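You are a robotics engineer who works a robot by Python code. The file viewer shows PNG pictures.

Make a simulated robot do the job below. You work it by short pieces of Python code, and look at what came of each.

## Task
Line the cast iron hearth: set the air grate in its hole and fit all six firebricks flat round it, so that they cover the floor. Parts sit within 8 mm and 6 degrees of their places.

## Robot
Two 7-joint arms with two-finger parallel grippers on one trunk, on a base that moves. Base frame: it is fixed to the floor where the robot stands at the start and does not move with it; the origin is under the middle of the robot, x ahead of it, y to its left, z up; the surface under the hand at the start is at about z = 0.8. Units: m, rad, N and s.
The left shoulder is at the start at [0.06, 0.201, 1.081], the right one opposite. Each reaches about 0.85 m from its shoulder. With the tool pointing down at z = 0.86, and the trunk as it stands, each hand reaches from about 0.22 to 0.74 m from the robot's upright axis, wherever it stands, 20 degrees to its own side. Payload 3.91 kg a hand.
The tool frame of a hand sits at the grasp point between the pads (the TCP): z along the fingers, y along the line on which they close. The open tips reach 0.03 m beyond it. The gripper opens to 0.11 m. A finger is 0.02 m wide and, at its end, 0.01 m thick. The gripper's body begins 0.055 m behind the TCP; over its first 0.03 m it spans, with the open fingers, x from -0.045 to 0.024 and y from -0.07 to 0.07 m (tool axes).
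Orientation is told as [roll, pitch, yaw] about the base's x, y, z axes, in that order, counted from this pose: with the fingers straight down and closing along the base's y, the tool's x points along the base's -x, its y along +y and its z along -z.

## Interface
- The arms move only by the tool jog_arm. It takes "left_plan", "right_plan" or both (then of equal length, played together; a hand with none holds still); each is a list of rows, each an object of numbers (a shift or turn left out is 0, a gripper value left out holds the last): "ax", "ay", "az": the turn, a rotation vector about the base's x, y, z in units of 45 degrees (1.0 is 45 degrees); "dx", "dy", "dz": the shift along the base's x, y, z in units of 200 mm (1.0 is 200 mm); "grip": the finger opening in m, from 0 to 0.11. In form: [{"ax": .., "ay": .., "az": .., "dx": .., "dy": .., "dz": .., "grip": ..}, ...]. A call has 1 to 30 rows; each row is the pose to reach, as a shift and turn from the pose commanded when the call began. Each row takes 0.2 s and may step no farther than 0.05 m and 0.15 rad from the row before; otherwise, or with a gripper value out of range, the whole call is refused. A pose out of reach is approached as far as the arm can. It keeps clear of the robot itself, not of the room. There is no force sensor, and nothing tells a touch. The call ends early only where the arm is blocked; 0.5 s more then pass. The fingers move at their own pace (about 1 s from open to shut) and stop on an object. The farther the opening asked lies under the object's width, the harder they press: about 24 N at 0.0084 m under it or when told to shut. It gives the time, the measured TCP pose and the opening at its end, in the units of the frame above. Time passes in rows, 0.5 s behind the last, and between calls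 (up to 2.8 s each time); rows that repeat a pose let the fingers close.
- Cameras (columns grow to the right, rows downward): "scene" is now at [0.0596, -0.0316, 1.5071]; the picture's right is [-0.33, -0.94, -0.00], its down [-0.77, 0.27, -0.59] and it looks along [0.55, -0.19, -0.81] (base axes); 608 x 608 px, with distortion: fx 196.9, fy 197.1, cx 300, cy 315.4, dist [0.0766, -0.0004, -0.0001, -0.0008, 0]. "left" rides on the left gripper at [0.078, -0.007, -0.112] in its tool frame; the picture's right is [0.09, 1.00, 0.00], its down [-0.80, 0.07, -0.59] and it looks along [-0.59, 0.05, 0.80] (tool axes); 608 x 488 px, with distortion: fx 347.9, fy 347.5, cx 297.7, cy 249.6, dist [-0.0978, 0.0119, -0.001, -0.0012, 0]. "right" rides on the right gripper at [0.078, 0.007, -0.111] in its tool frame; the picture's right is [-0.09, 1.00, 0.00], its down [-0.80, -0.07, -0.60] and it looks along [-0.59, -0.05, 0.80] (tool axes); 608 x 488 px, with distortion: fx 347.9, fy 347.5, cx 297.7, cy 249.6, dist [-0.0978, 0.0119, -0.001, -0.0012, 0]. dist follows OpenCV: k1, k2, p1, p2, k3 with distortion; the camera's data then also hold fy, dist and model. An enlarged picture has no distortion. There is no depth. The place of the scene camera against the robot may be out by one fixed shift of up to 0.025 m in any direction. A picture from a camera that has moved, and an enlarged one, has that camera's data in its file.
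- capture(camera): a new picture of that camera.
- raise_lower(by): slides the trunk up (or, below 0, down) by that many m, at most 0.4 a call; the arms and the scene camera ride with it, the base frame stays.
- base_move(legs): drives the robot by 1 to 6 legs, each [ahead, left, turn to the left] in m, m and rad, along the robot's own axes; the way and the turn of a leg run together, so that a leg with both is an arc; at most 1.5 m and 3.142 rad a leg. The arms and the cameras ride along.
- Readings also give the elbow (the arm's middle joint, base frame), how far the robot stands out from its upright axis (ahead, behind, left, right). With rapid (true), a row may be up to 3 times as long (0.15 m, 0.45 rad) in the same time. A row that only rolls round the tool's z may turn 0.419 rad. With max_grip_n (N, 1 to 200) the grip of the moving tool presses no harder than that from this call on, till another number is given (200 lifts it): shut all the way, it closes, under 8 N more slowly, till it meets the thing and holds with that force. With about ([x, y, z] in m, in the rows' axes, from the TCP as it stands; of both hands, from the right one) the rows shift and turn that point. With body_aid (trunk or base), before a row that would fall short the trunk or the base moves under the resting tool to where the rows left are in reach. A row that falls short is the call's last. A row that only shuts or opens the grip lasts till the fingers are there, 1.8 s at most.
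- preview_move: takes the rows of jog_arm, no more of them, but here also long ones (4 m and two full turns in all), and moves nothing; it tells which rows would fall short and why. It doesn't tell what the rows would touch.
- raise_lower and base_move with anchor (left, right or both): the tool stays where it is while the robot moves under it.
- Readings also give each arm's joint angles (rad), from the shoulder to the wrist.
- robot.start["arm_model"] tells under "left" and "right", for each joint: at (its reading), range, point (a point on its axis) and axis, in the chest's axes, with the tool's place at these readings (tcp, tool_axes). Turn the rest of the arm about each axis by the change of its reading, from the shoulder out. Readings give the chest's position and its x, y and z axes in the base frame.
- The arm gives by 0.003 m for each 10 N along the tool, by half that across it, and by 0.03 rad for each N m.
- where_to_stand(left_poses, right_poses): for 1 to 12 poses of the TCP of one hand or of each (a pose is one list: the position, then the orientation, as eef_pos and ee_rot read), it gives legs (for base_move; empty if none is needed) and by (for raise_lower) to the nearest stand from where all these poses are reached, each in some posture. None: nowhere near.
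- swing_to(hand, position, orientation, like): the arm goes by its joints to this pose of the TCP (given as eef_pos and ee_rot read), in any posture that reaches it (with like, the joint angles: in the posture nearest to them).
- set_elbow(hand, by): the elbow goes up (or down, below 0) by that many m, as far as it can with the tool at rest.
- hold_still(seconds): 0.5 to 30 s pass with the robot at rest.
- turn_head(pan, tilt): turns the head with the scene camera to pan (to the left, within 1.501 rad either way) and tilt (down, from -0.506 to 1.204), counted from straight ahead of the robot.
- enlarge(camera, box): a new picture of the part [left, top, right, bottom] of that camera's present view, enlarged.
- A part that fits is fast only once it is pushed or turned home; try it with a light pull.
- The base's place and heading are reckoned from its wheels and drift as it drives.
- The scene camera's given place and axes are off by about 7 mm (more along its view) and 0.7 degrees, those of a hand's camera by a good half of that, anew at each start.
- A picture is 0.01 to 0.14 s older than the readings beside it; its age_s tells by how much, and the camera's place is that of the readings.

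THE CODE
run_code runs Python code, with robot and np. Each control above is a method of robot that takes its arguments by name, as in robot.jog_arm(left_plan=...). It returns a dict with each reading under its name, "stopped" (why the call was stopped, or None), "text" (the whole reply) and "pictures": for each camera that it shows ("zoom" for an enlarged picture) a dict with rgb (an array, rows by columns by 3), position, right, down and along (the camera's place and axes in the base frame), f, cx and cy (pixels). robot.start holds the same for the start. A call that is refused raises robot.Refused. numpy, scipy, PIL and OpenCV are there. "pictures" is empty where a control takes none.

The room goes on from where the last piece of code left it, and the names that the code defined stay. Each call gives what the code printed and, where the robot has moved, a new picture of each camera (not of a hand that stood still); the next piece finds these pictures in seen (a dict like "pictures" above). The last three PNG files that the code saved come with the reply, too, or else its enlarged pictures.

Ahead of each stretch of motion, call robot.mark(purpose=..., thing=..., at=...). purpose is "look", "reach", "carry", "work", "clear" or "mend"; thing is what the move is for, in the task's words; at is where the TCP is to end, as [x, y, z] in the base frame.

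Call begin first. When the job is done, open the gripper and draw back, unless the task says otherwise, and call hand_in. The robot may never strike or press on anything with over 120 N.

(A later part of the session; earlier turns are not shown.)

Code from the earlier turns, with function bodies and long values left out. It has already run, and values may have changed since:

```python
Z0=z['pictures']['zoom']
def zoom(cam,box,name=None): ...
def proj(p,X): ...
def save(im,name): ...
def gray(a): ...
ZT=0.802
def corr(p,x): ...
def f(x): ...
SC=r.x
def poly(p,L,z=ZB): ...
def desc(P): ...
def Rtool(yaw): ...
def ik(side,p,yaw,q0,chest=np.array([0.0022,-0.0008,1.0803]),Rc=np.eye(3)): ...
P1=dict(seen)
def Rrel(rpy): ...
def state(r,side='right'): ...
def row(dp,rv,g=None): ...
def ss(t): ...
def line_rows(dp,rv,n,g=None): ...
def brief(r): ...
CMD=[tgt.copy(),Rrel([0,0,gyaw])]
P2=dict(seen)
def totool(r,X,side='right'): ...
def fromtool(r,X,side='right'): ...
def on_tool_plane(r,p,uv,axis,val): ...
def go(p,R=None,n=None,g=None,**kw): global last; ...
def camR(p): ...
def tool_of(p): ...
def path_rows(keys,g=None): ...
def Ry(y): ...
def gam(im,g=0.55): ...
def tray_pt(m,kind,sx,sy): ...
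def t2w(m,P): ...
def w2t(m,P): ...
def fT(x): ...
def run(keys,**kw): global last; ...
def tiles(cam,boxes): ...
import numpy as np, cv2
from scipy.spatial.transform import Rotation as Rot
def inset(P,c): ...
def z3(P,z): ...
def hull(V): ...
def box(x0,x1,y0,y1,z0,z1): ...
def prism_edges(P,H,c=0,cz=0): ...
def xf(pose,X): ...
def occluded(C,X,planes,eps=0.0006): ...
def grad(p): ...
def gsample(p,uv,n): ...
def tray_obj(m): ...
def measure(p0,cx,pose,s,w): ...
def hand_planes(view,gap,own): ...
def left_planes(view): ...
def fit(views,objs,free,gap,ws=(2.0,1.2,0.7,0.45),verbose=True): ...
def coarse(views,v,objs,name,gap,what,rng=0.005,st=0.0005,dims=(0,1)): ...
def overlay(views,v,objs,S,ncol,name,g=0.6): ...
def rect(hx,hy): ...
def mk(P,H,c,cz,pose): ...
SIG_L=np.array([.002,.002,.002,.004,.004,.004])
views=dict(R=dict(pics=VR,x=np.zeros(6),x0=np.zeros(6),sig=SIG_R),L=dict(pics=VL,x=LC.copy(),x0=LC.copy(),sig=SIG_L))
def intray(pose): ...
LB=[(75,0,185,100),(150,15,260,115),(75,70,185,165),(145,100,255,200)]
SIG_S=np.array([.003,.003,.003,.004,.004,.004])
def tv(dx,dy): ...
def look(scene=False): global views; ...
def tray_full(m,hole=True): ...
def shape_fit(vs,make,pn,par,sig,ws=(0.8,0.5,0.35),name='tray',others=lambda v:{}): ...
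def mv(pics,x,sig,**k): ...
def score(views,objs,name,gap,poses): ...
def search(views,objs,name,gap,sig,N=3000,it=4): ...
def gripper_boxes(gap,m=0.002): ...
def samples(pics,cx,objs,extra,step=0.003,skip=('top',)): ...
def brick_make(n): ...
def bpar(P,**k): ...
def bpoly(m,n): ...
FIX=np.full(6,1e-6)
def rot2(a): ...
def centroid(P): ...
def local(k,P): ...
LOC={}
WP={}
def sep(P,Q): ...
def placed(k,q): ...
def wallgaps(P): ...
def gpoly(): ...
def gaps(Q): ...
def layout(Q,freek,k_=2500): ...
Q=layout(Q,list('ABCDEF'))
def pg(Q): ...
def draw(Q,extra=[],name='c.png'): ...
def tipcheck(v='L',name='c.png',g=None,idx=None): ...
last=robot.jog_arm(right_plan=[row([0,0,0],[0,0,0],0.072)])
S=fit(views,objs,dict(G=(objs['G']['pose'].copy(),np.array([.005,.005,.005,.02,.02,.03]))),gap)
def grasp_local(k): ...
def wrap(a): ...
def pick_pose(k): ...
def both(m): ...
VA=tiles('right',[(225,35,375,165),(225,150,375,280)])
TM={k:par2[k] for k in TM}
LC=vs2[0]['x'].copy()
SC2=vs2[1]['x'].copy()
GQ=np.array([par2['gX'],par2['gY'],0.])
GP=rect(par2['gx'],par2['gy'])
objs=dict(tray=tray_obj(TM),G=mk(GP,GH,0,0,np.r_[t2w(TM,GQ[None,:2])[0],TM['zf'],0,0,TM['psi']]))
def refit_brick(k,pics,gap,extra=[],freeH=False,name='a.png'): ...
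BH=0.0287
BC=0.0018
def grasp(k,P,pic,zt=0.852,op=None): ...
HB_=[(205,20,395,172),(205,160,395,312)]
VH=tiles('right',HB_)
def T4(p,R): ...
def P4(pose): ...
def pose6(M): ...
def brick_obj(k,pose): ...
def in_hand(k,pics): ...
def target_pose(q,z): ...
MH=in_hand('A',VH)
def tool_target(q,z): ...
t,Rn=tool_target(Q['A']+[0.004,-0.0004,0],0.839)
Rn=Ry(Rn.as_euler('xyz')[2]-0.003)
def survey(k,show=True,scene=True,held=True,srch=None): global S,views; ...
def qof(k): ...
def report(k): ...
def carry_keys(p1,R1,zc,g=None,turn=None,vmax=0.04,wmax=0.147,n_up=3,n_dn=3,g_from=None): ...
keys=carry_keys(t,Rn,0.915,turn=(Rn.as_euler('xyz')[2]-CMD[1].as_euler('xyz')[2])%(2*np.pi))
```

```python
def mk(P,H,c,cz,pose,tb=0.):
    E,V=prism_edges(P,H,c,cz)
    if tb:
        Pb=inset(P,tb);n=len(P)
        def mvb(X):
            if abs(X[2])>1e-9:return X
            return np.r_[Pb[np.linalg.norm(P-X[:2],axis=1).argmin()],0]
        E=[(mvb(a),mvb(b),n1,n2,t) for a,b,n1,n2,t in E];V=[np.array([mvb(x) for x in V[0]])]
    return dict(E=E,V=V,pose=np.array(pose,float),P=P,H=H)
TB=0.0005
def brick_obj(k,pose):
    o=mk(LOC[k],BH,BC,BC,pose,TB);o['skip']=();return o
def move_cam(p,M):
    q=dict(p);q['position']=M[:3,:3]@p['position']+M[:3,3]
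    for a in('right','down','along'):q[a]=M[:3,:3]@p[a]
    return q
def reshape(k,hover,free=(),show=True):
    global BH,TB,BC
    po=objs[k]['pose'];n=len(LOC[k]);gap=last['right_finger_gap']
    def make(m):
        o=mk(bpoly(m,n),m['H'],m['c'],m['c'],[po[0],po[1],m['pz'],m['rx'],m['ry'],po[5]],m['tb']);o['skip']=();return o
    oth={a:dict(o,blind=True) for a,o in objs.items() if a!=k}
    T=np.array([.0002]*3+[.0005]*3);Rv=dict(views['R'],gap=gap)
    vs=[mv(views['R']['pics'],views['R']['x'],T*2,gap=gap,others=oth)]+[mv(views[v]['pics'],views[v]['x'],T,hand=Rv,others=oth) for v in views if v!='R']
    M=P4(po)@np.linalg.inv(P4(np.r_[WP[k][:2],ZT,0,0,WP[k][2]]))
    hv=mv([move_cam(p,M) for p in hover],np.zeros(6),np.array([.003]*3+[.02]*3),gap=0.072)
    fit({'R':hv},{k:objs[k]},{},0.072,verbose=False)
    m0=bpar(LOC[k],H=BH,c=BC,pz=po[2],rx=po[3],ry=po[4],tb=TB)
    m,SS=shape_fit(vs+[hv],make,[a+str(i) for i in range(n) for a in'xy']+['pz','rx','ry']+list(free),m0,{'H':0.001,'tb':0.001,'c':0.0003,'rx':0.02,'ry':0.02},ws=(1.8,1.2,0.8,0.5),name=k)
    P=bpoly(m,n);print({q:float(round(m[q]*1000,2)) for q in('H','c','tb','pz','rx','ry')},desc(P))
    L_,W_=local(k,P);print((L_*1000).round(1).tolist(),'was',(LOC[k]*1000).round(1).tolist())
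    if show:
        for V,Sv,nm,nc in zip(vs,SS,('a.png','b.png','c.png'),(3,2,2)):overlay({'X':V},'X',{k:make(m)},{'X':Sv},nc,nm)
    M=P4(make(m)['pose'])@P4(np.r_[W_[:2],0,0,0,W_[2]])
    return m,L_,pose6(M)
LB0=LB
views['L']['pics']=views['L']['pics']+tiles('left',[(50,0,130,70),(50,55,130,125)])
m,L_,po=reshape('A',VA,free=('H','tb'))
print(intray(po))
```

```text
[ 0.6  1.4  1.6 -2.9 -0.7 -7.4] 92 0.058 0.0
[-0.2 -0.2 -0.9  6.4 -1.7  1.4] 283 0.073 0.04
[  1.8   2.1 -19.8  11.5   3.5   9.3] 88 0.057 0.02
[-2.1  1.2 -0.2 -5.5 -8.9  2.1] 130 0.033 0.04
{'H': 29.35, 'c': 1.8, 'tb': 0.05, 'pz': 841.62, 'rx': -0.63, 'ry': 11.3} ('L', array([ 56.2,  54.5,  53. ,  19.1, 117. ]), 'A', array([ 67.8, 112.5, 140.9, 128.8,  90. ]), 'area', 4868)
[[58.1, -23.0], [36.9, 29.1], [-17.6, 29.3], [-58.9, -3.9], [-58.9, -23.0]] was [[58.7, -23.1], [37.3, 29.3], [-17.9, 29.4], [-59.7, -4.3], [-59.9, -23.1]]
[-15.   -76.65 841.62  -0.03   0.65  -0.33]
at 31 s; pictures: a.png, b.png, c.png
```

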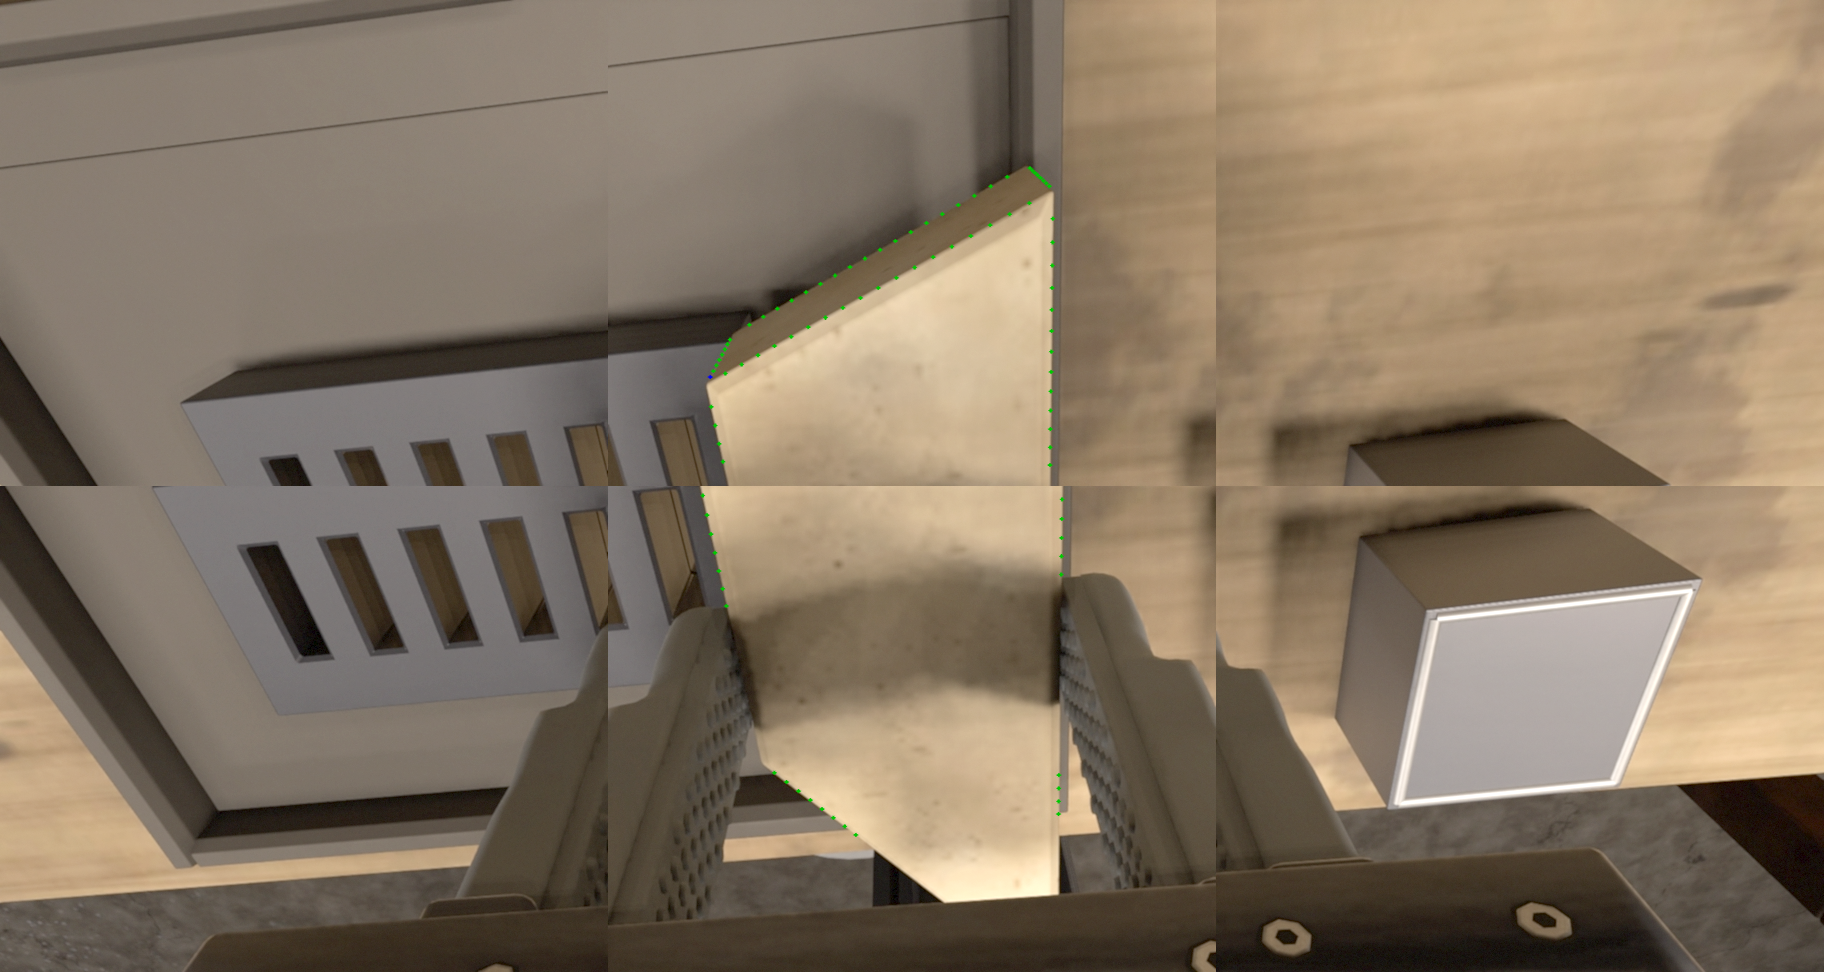

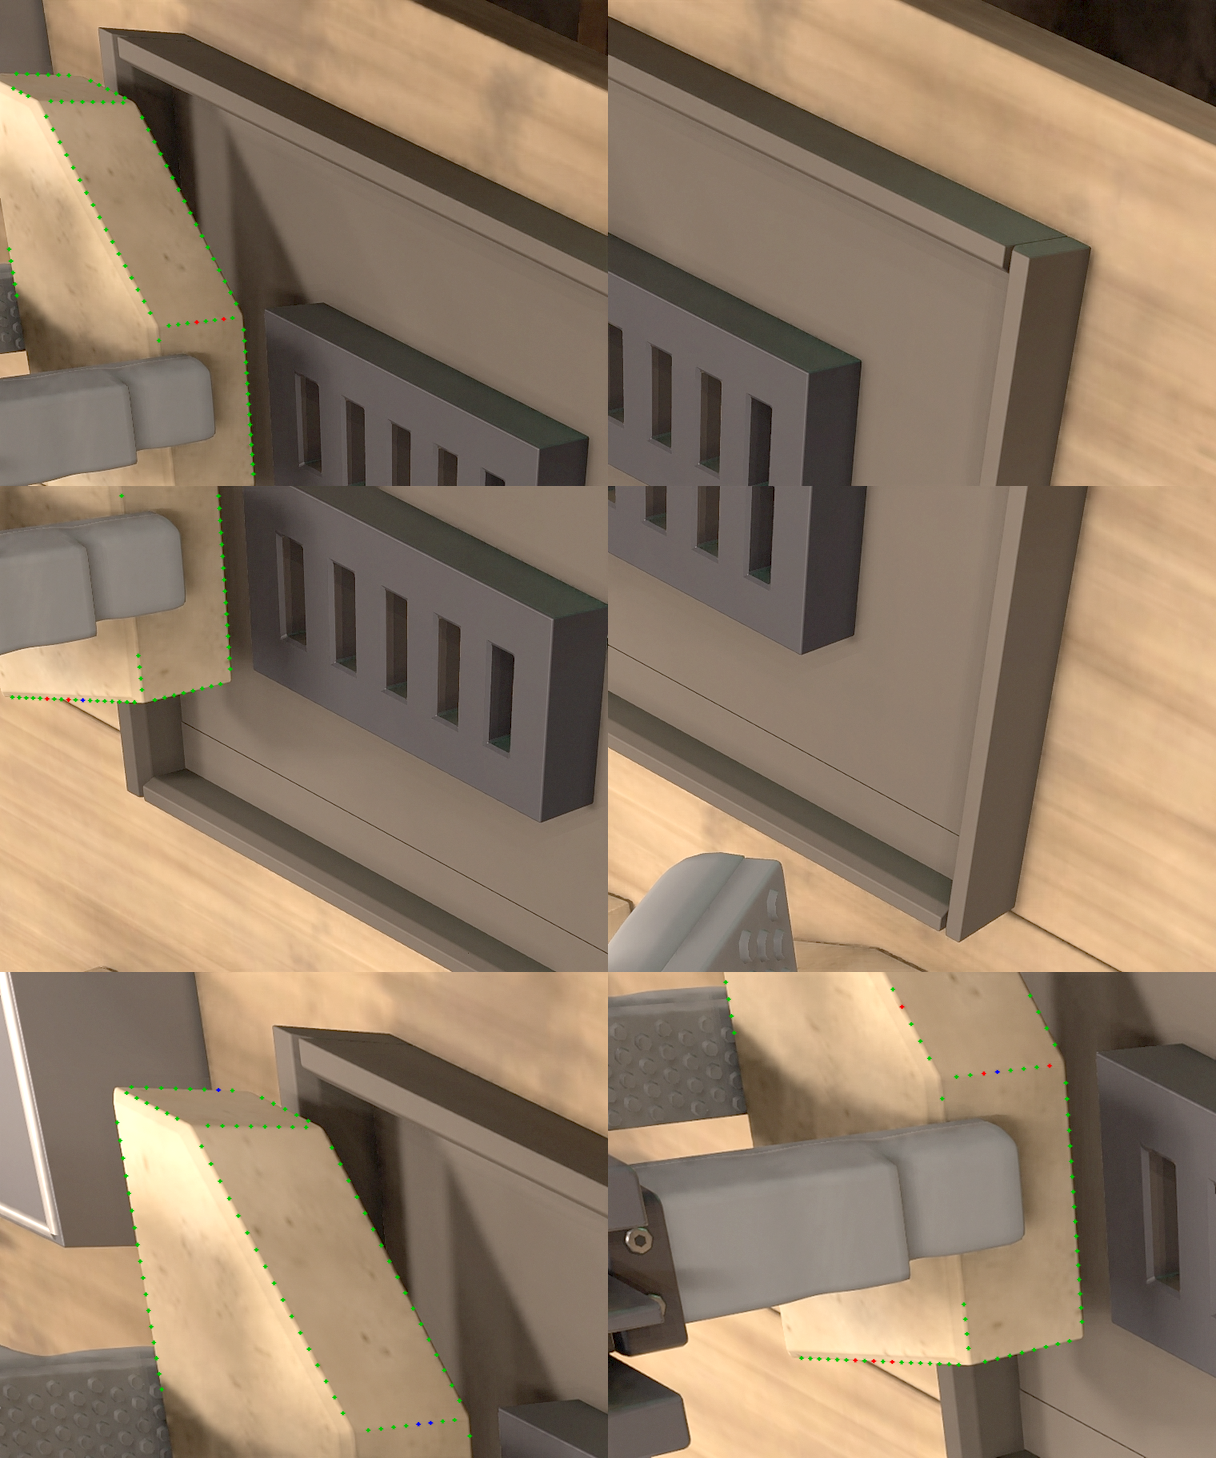

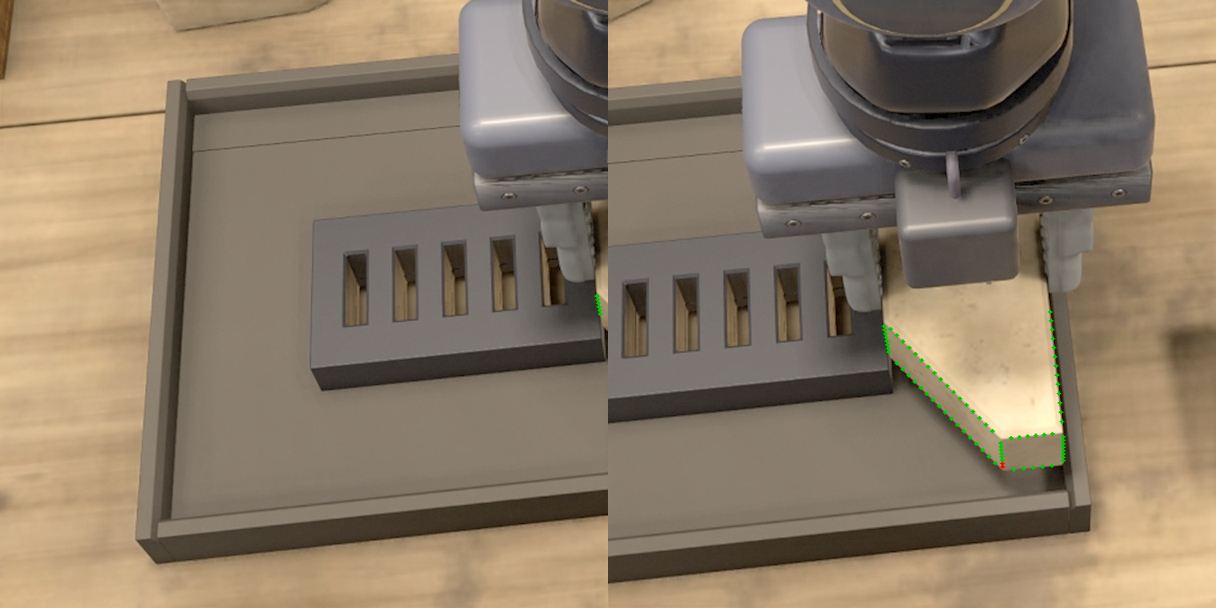

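```python
BH=0.0294;TB=0.0001
def adopt(k,L_,po):
    global MH
    LOC[k]=L_;objs[k]=brick_obj(k,po);MH=np.linalg.inv(T4(*tool_of(corr(views['R']['pics'][0],views['R']['x']))))@P4(po)
adopt('A',L_,po)
def insert_keys(k,way,level=0.8):
    """way: list of (q, z of the brick's bottom); the brick is levelled on the way to the first"""
    cur=objs[k]['pose'];C4=T4(CMD[0],CMD[1]);keys=[]
    tp,tR=tool_of(corr(views['R']['pics'][0],views['R']['x']));Tm=T4(tp,tR)
    for q,z in way:
        tg=target_pose(np.array(q),z);tg[3:5]=cur[3:5]*(1-level)
        Dm=P4(tg)@np.linalg.inv(P4(cur));Tn=Dm@Tm
        keys.append((CMD[0]+Tn[:3,3]-tp,Rot.from_matrix(Dm[:3,:3])*CMD[1],None))
    print('tip z at end',round(Tn[2,3]-0.03,4))
    return keys
qa=np.r_[-TM['b']+0.0004-LOC['A'][:,0].min(),(-TM['a']-LOC['A'][:,1].min()+GQ[1]-GP[1,1]-LOC['A'][:,1].max())/2,0];Q['A']=qa;pg({'A':qa})
e=np.array([0.0022,-0.0003,0])
keys=insert_keys('A',[(qa+e,0.840),(qa+e,0.836),(qa+e,0.832),(qa+e*[1,0,0],0.827),(qa+e*[1,0,0],0.822),(qa+e*[0.5,0,0],0.818),(qa,0.8158),(qa,0.8152)])
robot.mark(purpose='carry',thing='firebrick',at=keys[-1][0].tolist())
run(keys)
LB=[(60,0,170,100),(150,15,260,115),(65,70,175,165),(145,100,255,200)]
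survey('A')
```

```text
{'A-near': 0.4, 'A-right': 0.6, 'A-G': 0.6}
tip z at end 0.8345
{'stopped': None, 'time_s': 32.8, 'right_eef_pos': [0.411, -0.086, 0.8645], 'right_ee_rot': [0.0, 0.002, 2.923], 'right_finger_gap': 0.0524, 'right_joint angles': [-0.075, 0.75, 0.34, 2.208, -1.084, 0.646, -1.559], 'right_elbow': [0.3708, -0.2696, 1.3187], 'chest position': [0.0821, 0.0006, 1.0811]}
[array([-0.0025,  0.0005]), array([-0.001 , -0.0005]), array([-0.0005, -0.    ])]
R corr [  1.7   1.   -1.9  -0.9   4.3 -10.7] | tray 109/114 med 0.07 | G 114/142 med 0.06 | A 92/92 med 0.09
L corr [-0.4 -0.5 -1.   6.7 -2.   1.4] | tray 547/547 med 0.04 | G 294/294 med 0.06 | A 98/98 med 0.06
S corr [  2.5   1.5 -19.   12.4   5.1   9.9] | tray 545/545 med 0.04 | G 170/170 med 0.04 | A 71/71 med 0.08
pred [-16.71 -77.47 815.4    0.39  -0.06  -0.05]
fit  [-16.85 -76.09 815.44   0.11   0.27   0.17] target [-17.31 -76.35]
{'A-near': 0.9, 'A-right': 0.7, 'A-G': 0.4}
tool [ 0.4104 -0.0854  0.864 ] [ 0.0039 -0.0018  2.9195] cmd [ 0.4125 -0.0865  0.862 ] [-0.0005  0.009   2.9227]
bottom z [815.1 815.3 815.6 815.7 815.7]
at 33 s; pictures: scene, right, a.png, b.png, c.png
```

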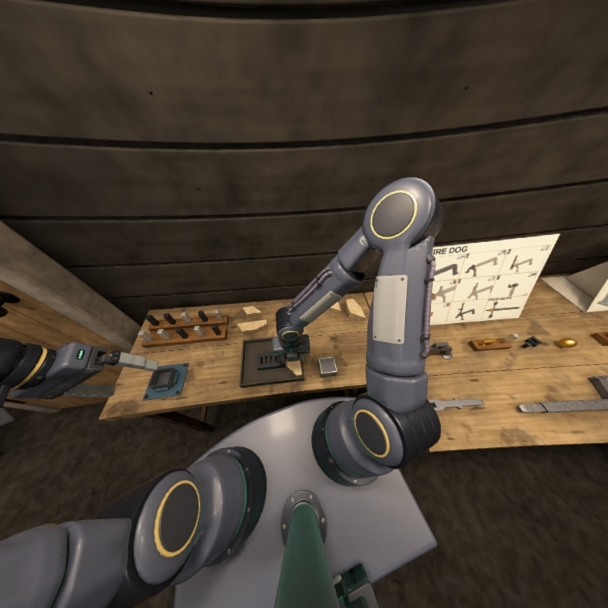

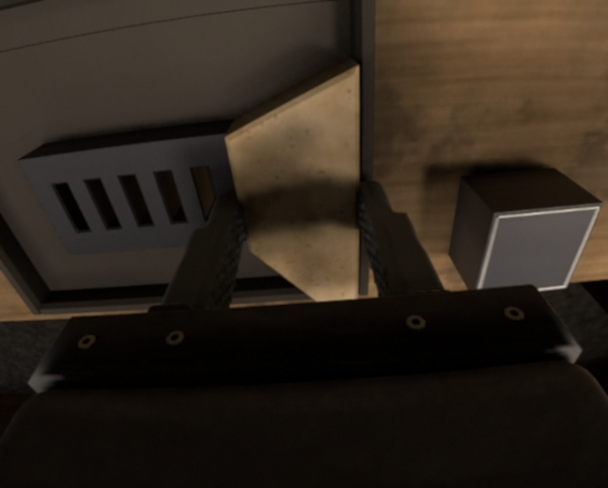

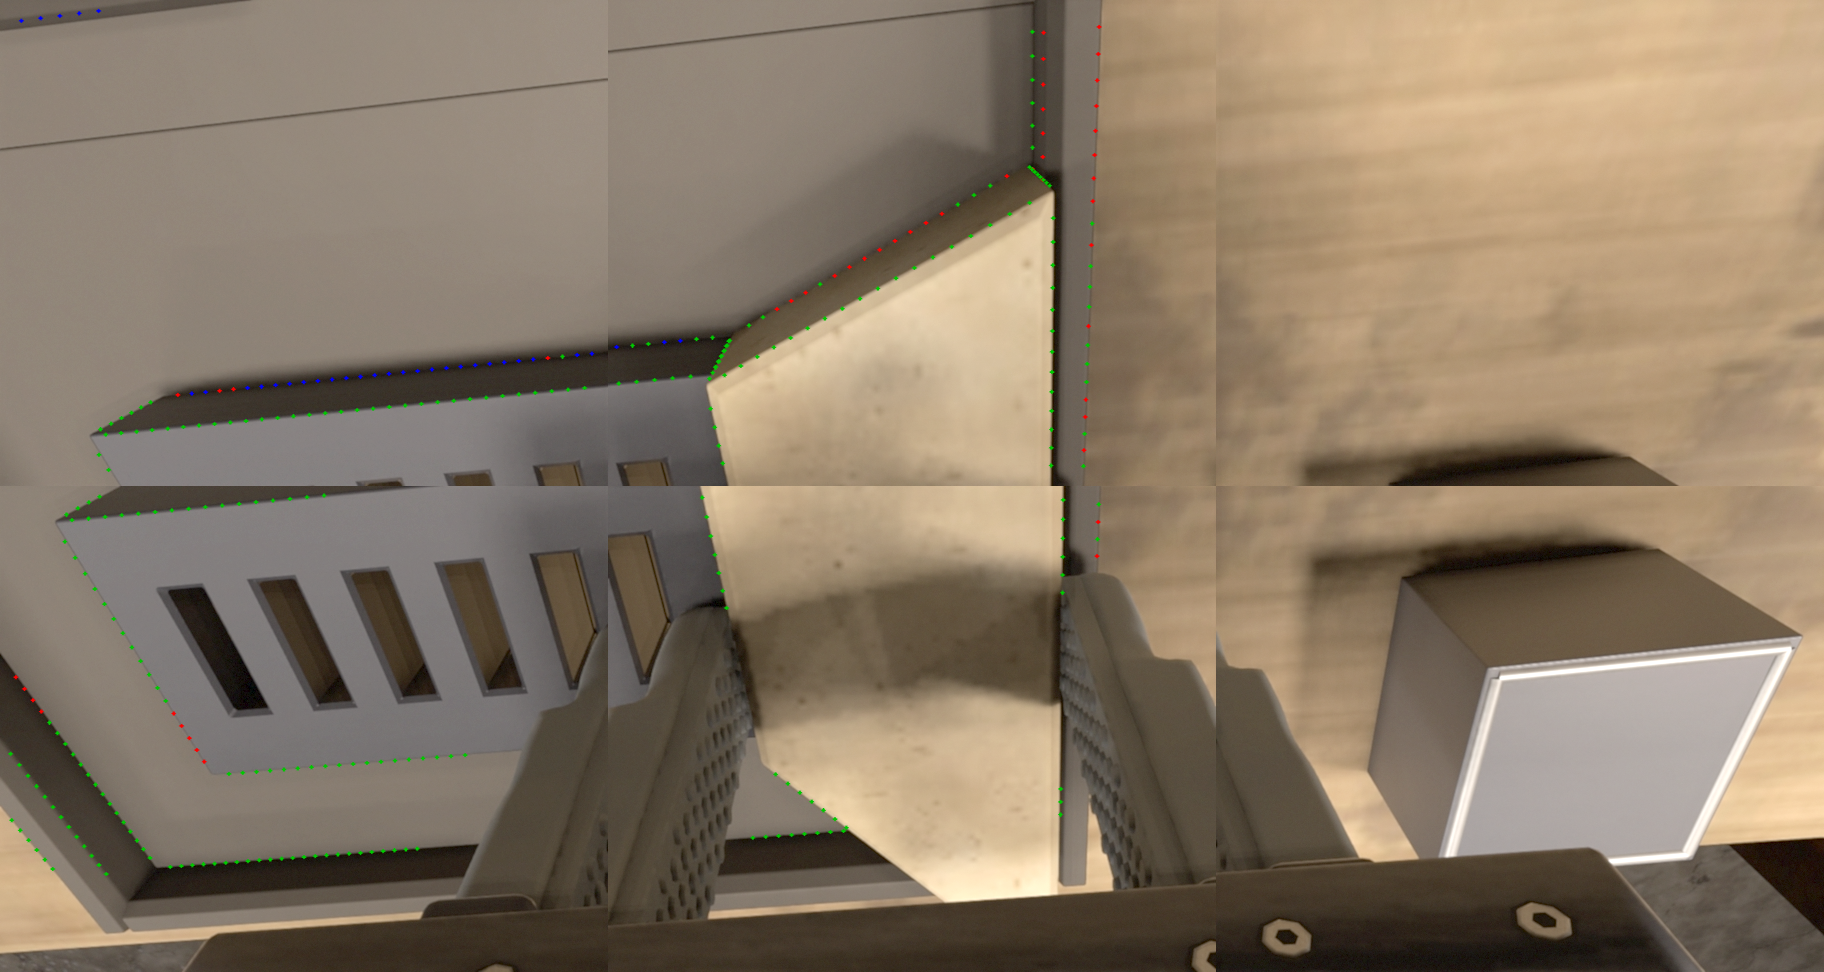

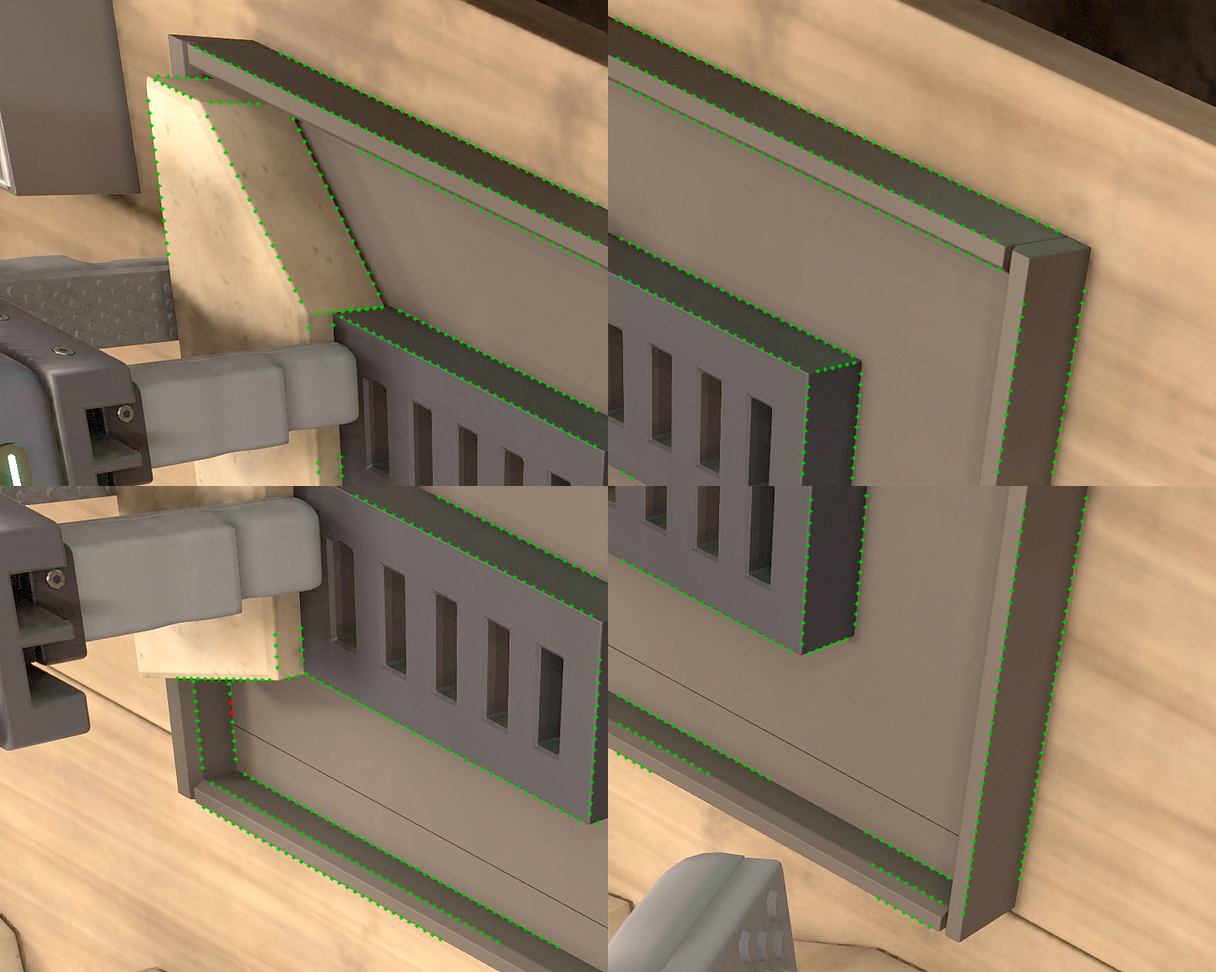

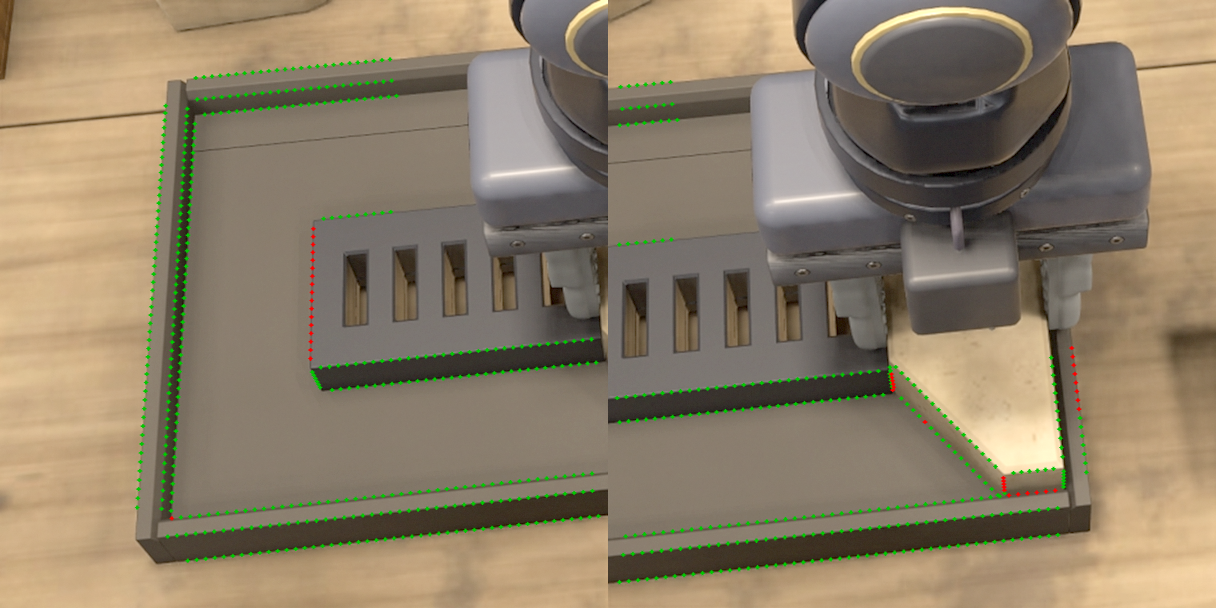

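```python
robot.mark(purpose='clear',thing='firebrick',at=CMD[0].tolist())
last=robot.jog_arm(right_plan=[row([0,0,0],[0,0,0],0.076)]);brief(last)
w1=zoom('scene',[200,225,400,325],'s_wall')
def rect_view(p,d,z0=0.70,z1=1.15):
    # project onto a vertical plane parallel to the table's far edge, d behind it
    e0=np.array([0.7280,-0.0629]);u=np.array([0.2157,0.9765]);nrm=np.array([0.9765,-0.2157])
    s=np.arange(0.35,-0.45,-0.001);zz=np.arange(z1,z0,-0.001);Sg,Zg=np.meshgrid(s,zz)
    P=np.c_[e0+nrm*d+Sg.ravel()[:,None]*u,Zg.ravel()];uv=proj(p,P).astype(np.float32)
    return cv2.remap(p['rgb'],uv[:,0].reshape(Sg.shape),uv[:,1].reshape(Sg.shape),cv2.INTER_CUBIC)
save(np.vstack([gam(rect_view(p,0.03,0.65,1.0),0.4) for p in(corr(w1,SC2),corr(Z0,SC),P1['left'],P1['right'])]),'a.png')
```

```text
{'stopped': None, 'time_s': 33.8, 'right_eef_pos': [0.4103, -0.0861, 0.8648], 'right_ee_rot': [-0.003, 0.006, 2.923], 'right_finger_gap': 0.076, 'right_joint angles': [-0.075, 0.749, 0.337, 2.215, -1.094, 0.637, -1.552], 'right_elbow': [0.3674, -0.2659, 1.3201], 'chest position': [0.0817, 0.0005, 1.081]}
at 34 s; pictures: scene, right, a.png
```

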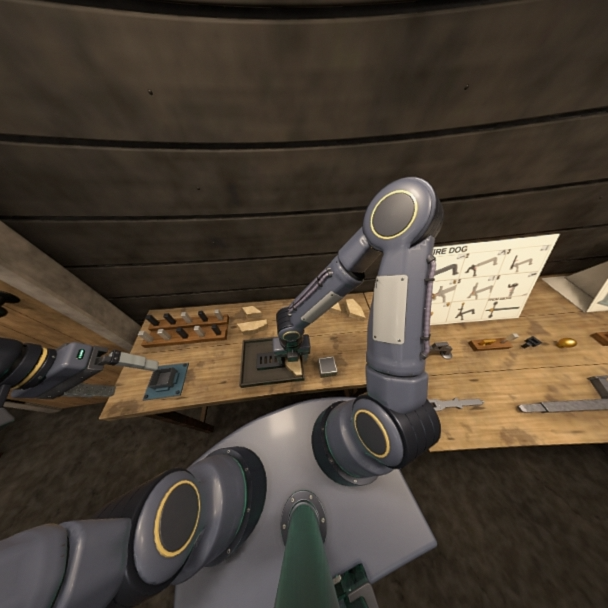

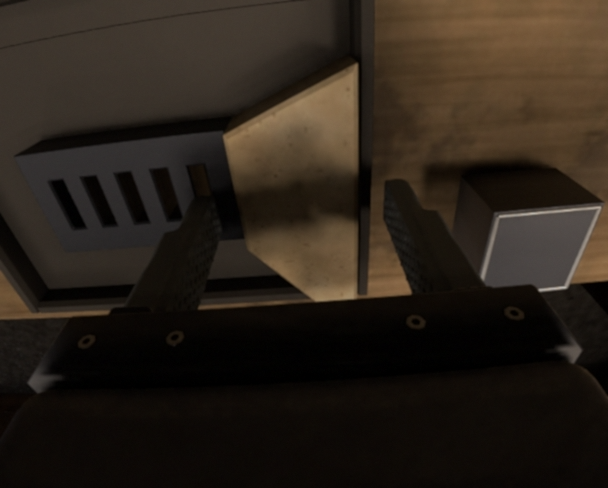

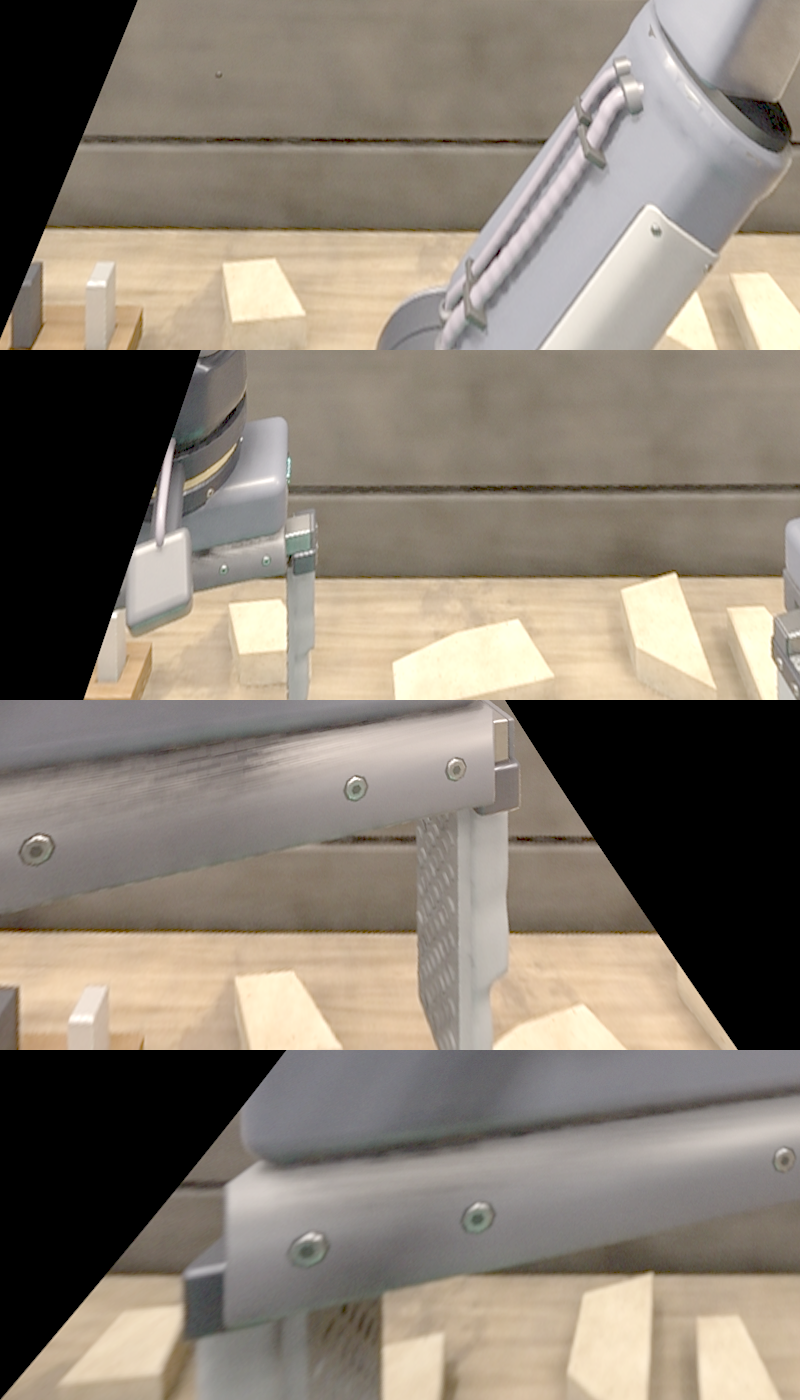

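```python
wl=corr(zoom('left',[0,150,130,300],'l_wall'),LC)
def seam(p,d,cols):
    im=gray(rect_view(p,d,0.81,0.93))[:,cols[0]:cols[1]]
    pr=np.median(im,1);pr2=cv2.GaussianBlur(pr[:,None],(0,0),1.5)[:,0]/cv2.GaussianBlur(pr[:,None],(0,0),8)[:,0]
    i=pr2[10:-10].argmin()+10;a,b,c=pr2[i-1:i+2];return 0.93-0.001*(i+0.5*(a-c)/(a-2*b+c))
save(np.vstack([gam(rect_view(p,0.02,0.72,0.95),0.4) for p in(corr(w1,SC2),wl,corr(P2['left'],LC))]),'a.png')
import os;print(sorted(os.listdir('.'))[:80])
```

```text
['.link', '.mark', '.new', '.shown', 'a.png', 'b.png', 'c.png', 'fitlib.py', 'now.json', 'o1.png', 'o2.png', 'o3.png', 'pics', 'printed.txt', 't.png']
at 34 s; pictures: a.png
```

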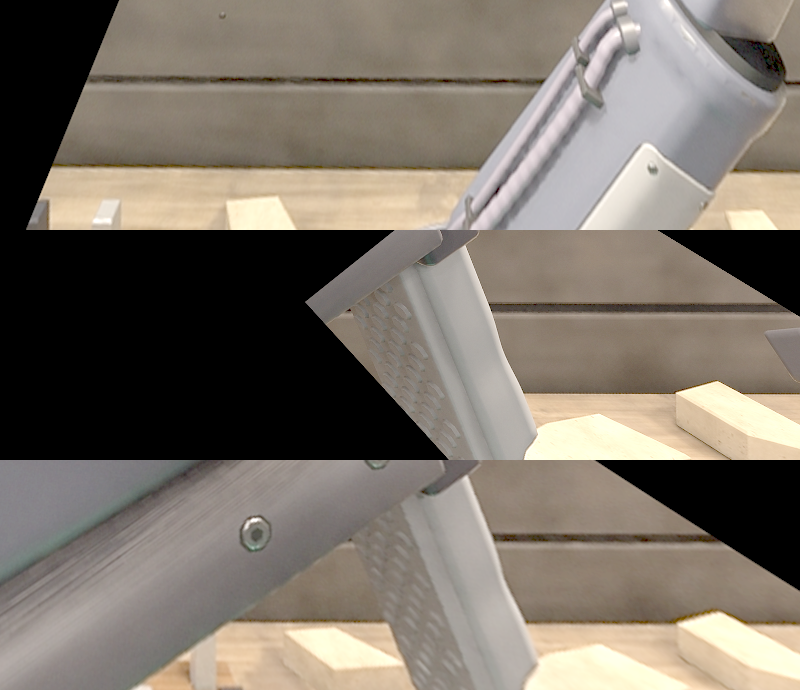

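```python
p,y,w=pick_pose('B')
keys=carry_keys([p[0],p[1],0.885],Ry(y),0.905,g=0.076,vmax=0.045,turn=y-CMD[1].as_euler('xyz')[2])
print(len(keys),robot.preview_move(right_plan=path_rows(keys))['text'])
robot.mark(purpose='reach',thing='firebrick',at=[float(p[0]),float(p[1]),0.852])
run(keys)
HV=[(215,30,385,166),(215,150,385,286)]
VB=tiles('right',HV)
def check_tray(ks,name='b.png'):
    global S,vw,LC,SC2
    vw=dict(L=mv(tiles('left',LB),LC,SIG_L),S=mv(tiles('scene',[(235,332,277,392),(265,330,310,388)]),SC2,SIG_S))
    for k in ks:objs[k]['pose'][2:5]=[TM['zf']+0.0003,0,0]
    for v in vw:coarse(vw,v,objs,list(objs),0,'cam',0.004)
    S=fit(vw,objs,{k:(objs[k]['pose'].copy(),np.array([.002,.002,.002,.01,.01,.02])) for k in ks},0,ws=(1.5,1.0,0.7,0.45))
    for k in ks:print(k,intray(objs[k]['pose']))
    global GQ
    GQ=qof('G');pg({n:qof(n) for n in objs if n in LOC})
    overlay(vw,'S',objs,S,2,name)
check_tray(['A','G'])
PB=refit_brick('B',VB,0.076)
```

```text
29 every row is in reach
{'stopped': None, 'time_s': 40.1, 'right_eef_pos': [0.5377, -0.402, 0.8856], 'right_ee_rot': [-0.001, 0.0, -0.189], 'right_finger_gap': 0.0763, 'right_joint angles': [0.279, 0.628, -0.223, 1.637, -0.269, 0.749, -0.077], 'right_elbow': [0.3295, -0.3454, 1.3213], 'chest position': [0.0805, 0.0008, 1.0812]}
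L corr [-1.  -0.7 -0.7  6.3 -3.2  0.6] | tray 557/557 med 0.04 | G 312/312 med 0.04 | A 64/161 med 0.22
S corr [  2.3   2.2 -19.1  11.5   4.9   9.6] | tray 782/782 med 0.05 | G 218/218 med 0.06 | A 151/151 med 0.09
A [-16.38 -75.82 813.61   0.47  -0.14   0.29]
G [ -7.23   2.78 813.19  -0.14  -0.04  -0.17]
{'A-near': 1.4, 'A-right': 0.8, 'A-G': 0.6}
[0. 0. 0. 0. 0. 0.] 122 0.054 0.03
B [-0.0025 -0.0005  0.    ] {'H': 29.4, 'c': 1.8, 'cz': 1.8} ('L', array([52.6, 58.3, 34. , 73.3, 64.8]), 'A', array([ 59.4, 157.7, 111.9,  90.1, 120.9]), 'area', 4430)
at 40 s; pictures: scene, right, b.png, a.png
```

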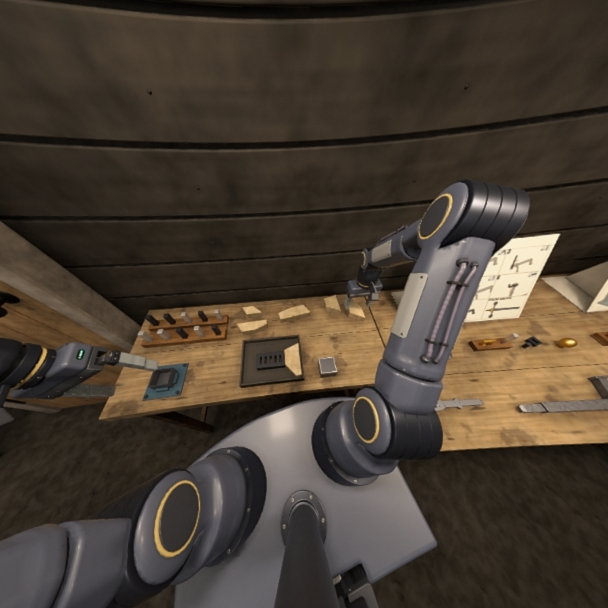

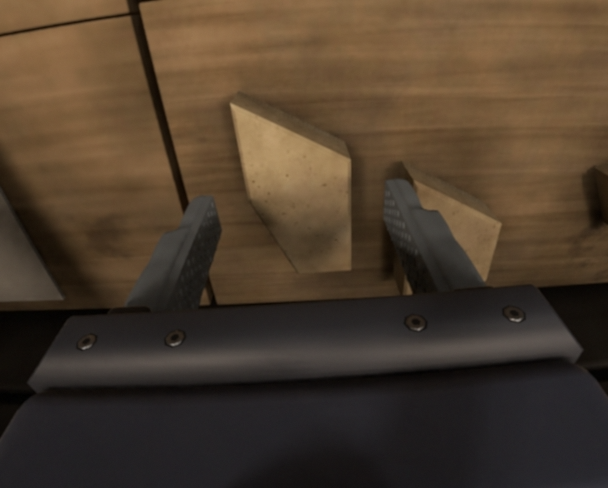

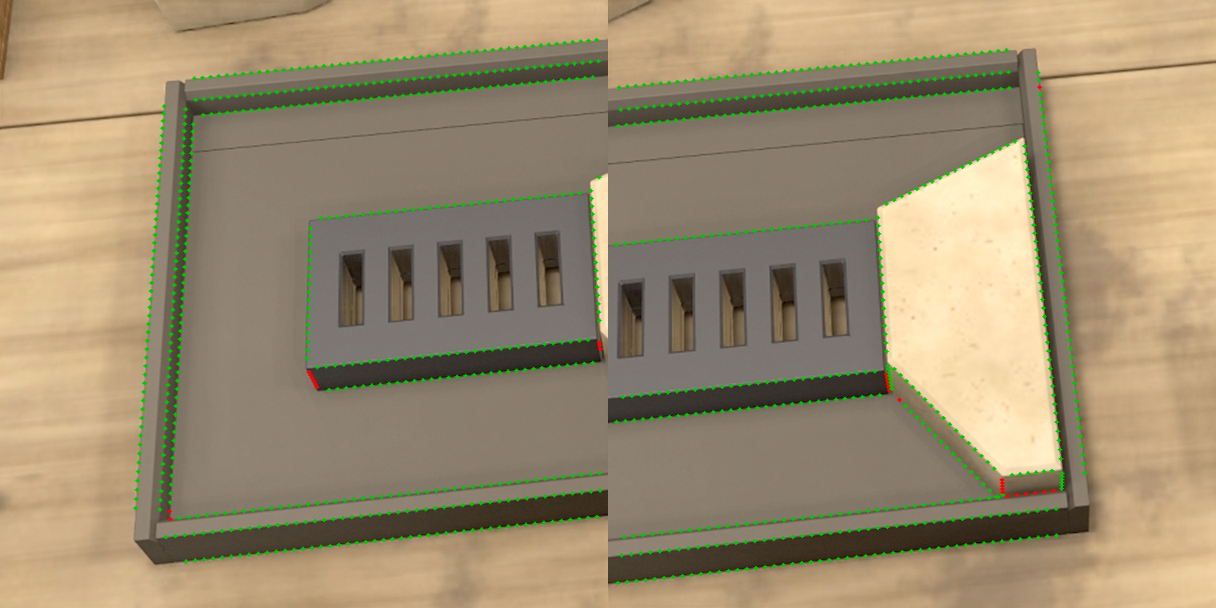

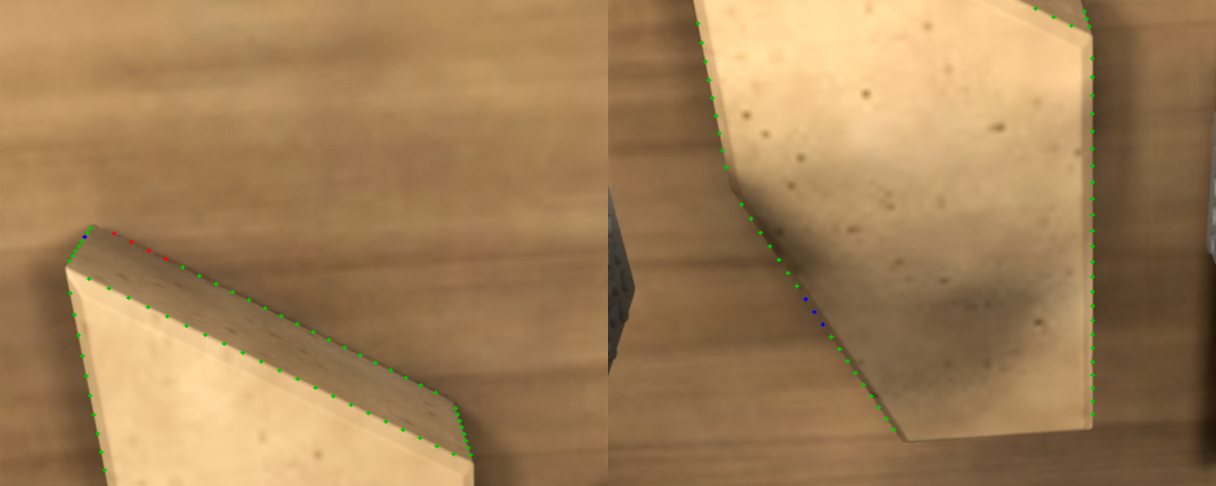

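```python
grasp('B',PB,VB[0],zt=0.8527)
VH=tiles('right',HB_)
MH=in_hand('B',VH)
overlay(vw,'L',objs,S,2,'b.png')
```

```text
corr [-0.0019 -0.0005 -0.0333] -0.15
{'stopped': None, 'time_s': 41.9, 'right_eef_pos': [0.5358, -0.4019, 0.852], 'right_ee_rot': [-0.001, 0.002, -0.189], 'right_finger_gap': 0.0554, 'right_joint angles': [0.304, 0.698, -0.227, 1.639, -0.269, 0.672, -0.08], 'right_elbow': [0.3469, -0.3509, 1.3], 'chest position': [0.0806, 0.0009, 1.0812]}
R corr [ 0.  0. -0. -0.  0. -0.] | B 78/80 med 0.02
pose [ 0.5529 -0.404   0.8021 -0.0007 -0.0004  1.3869] in hand [ 0.0158  0.0007 -0.0503 -0.0031  0.0014  1.5694]
at 42 s; pictures: scene, right, c.png, b.png
```

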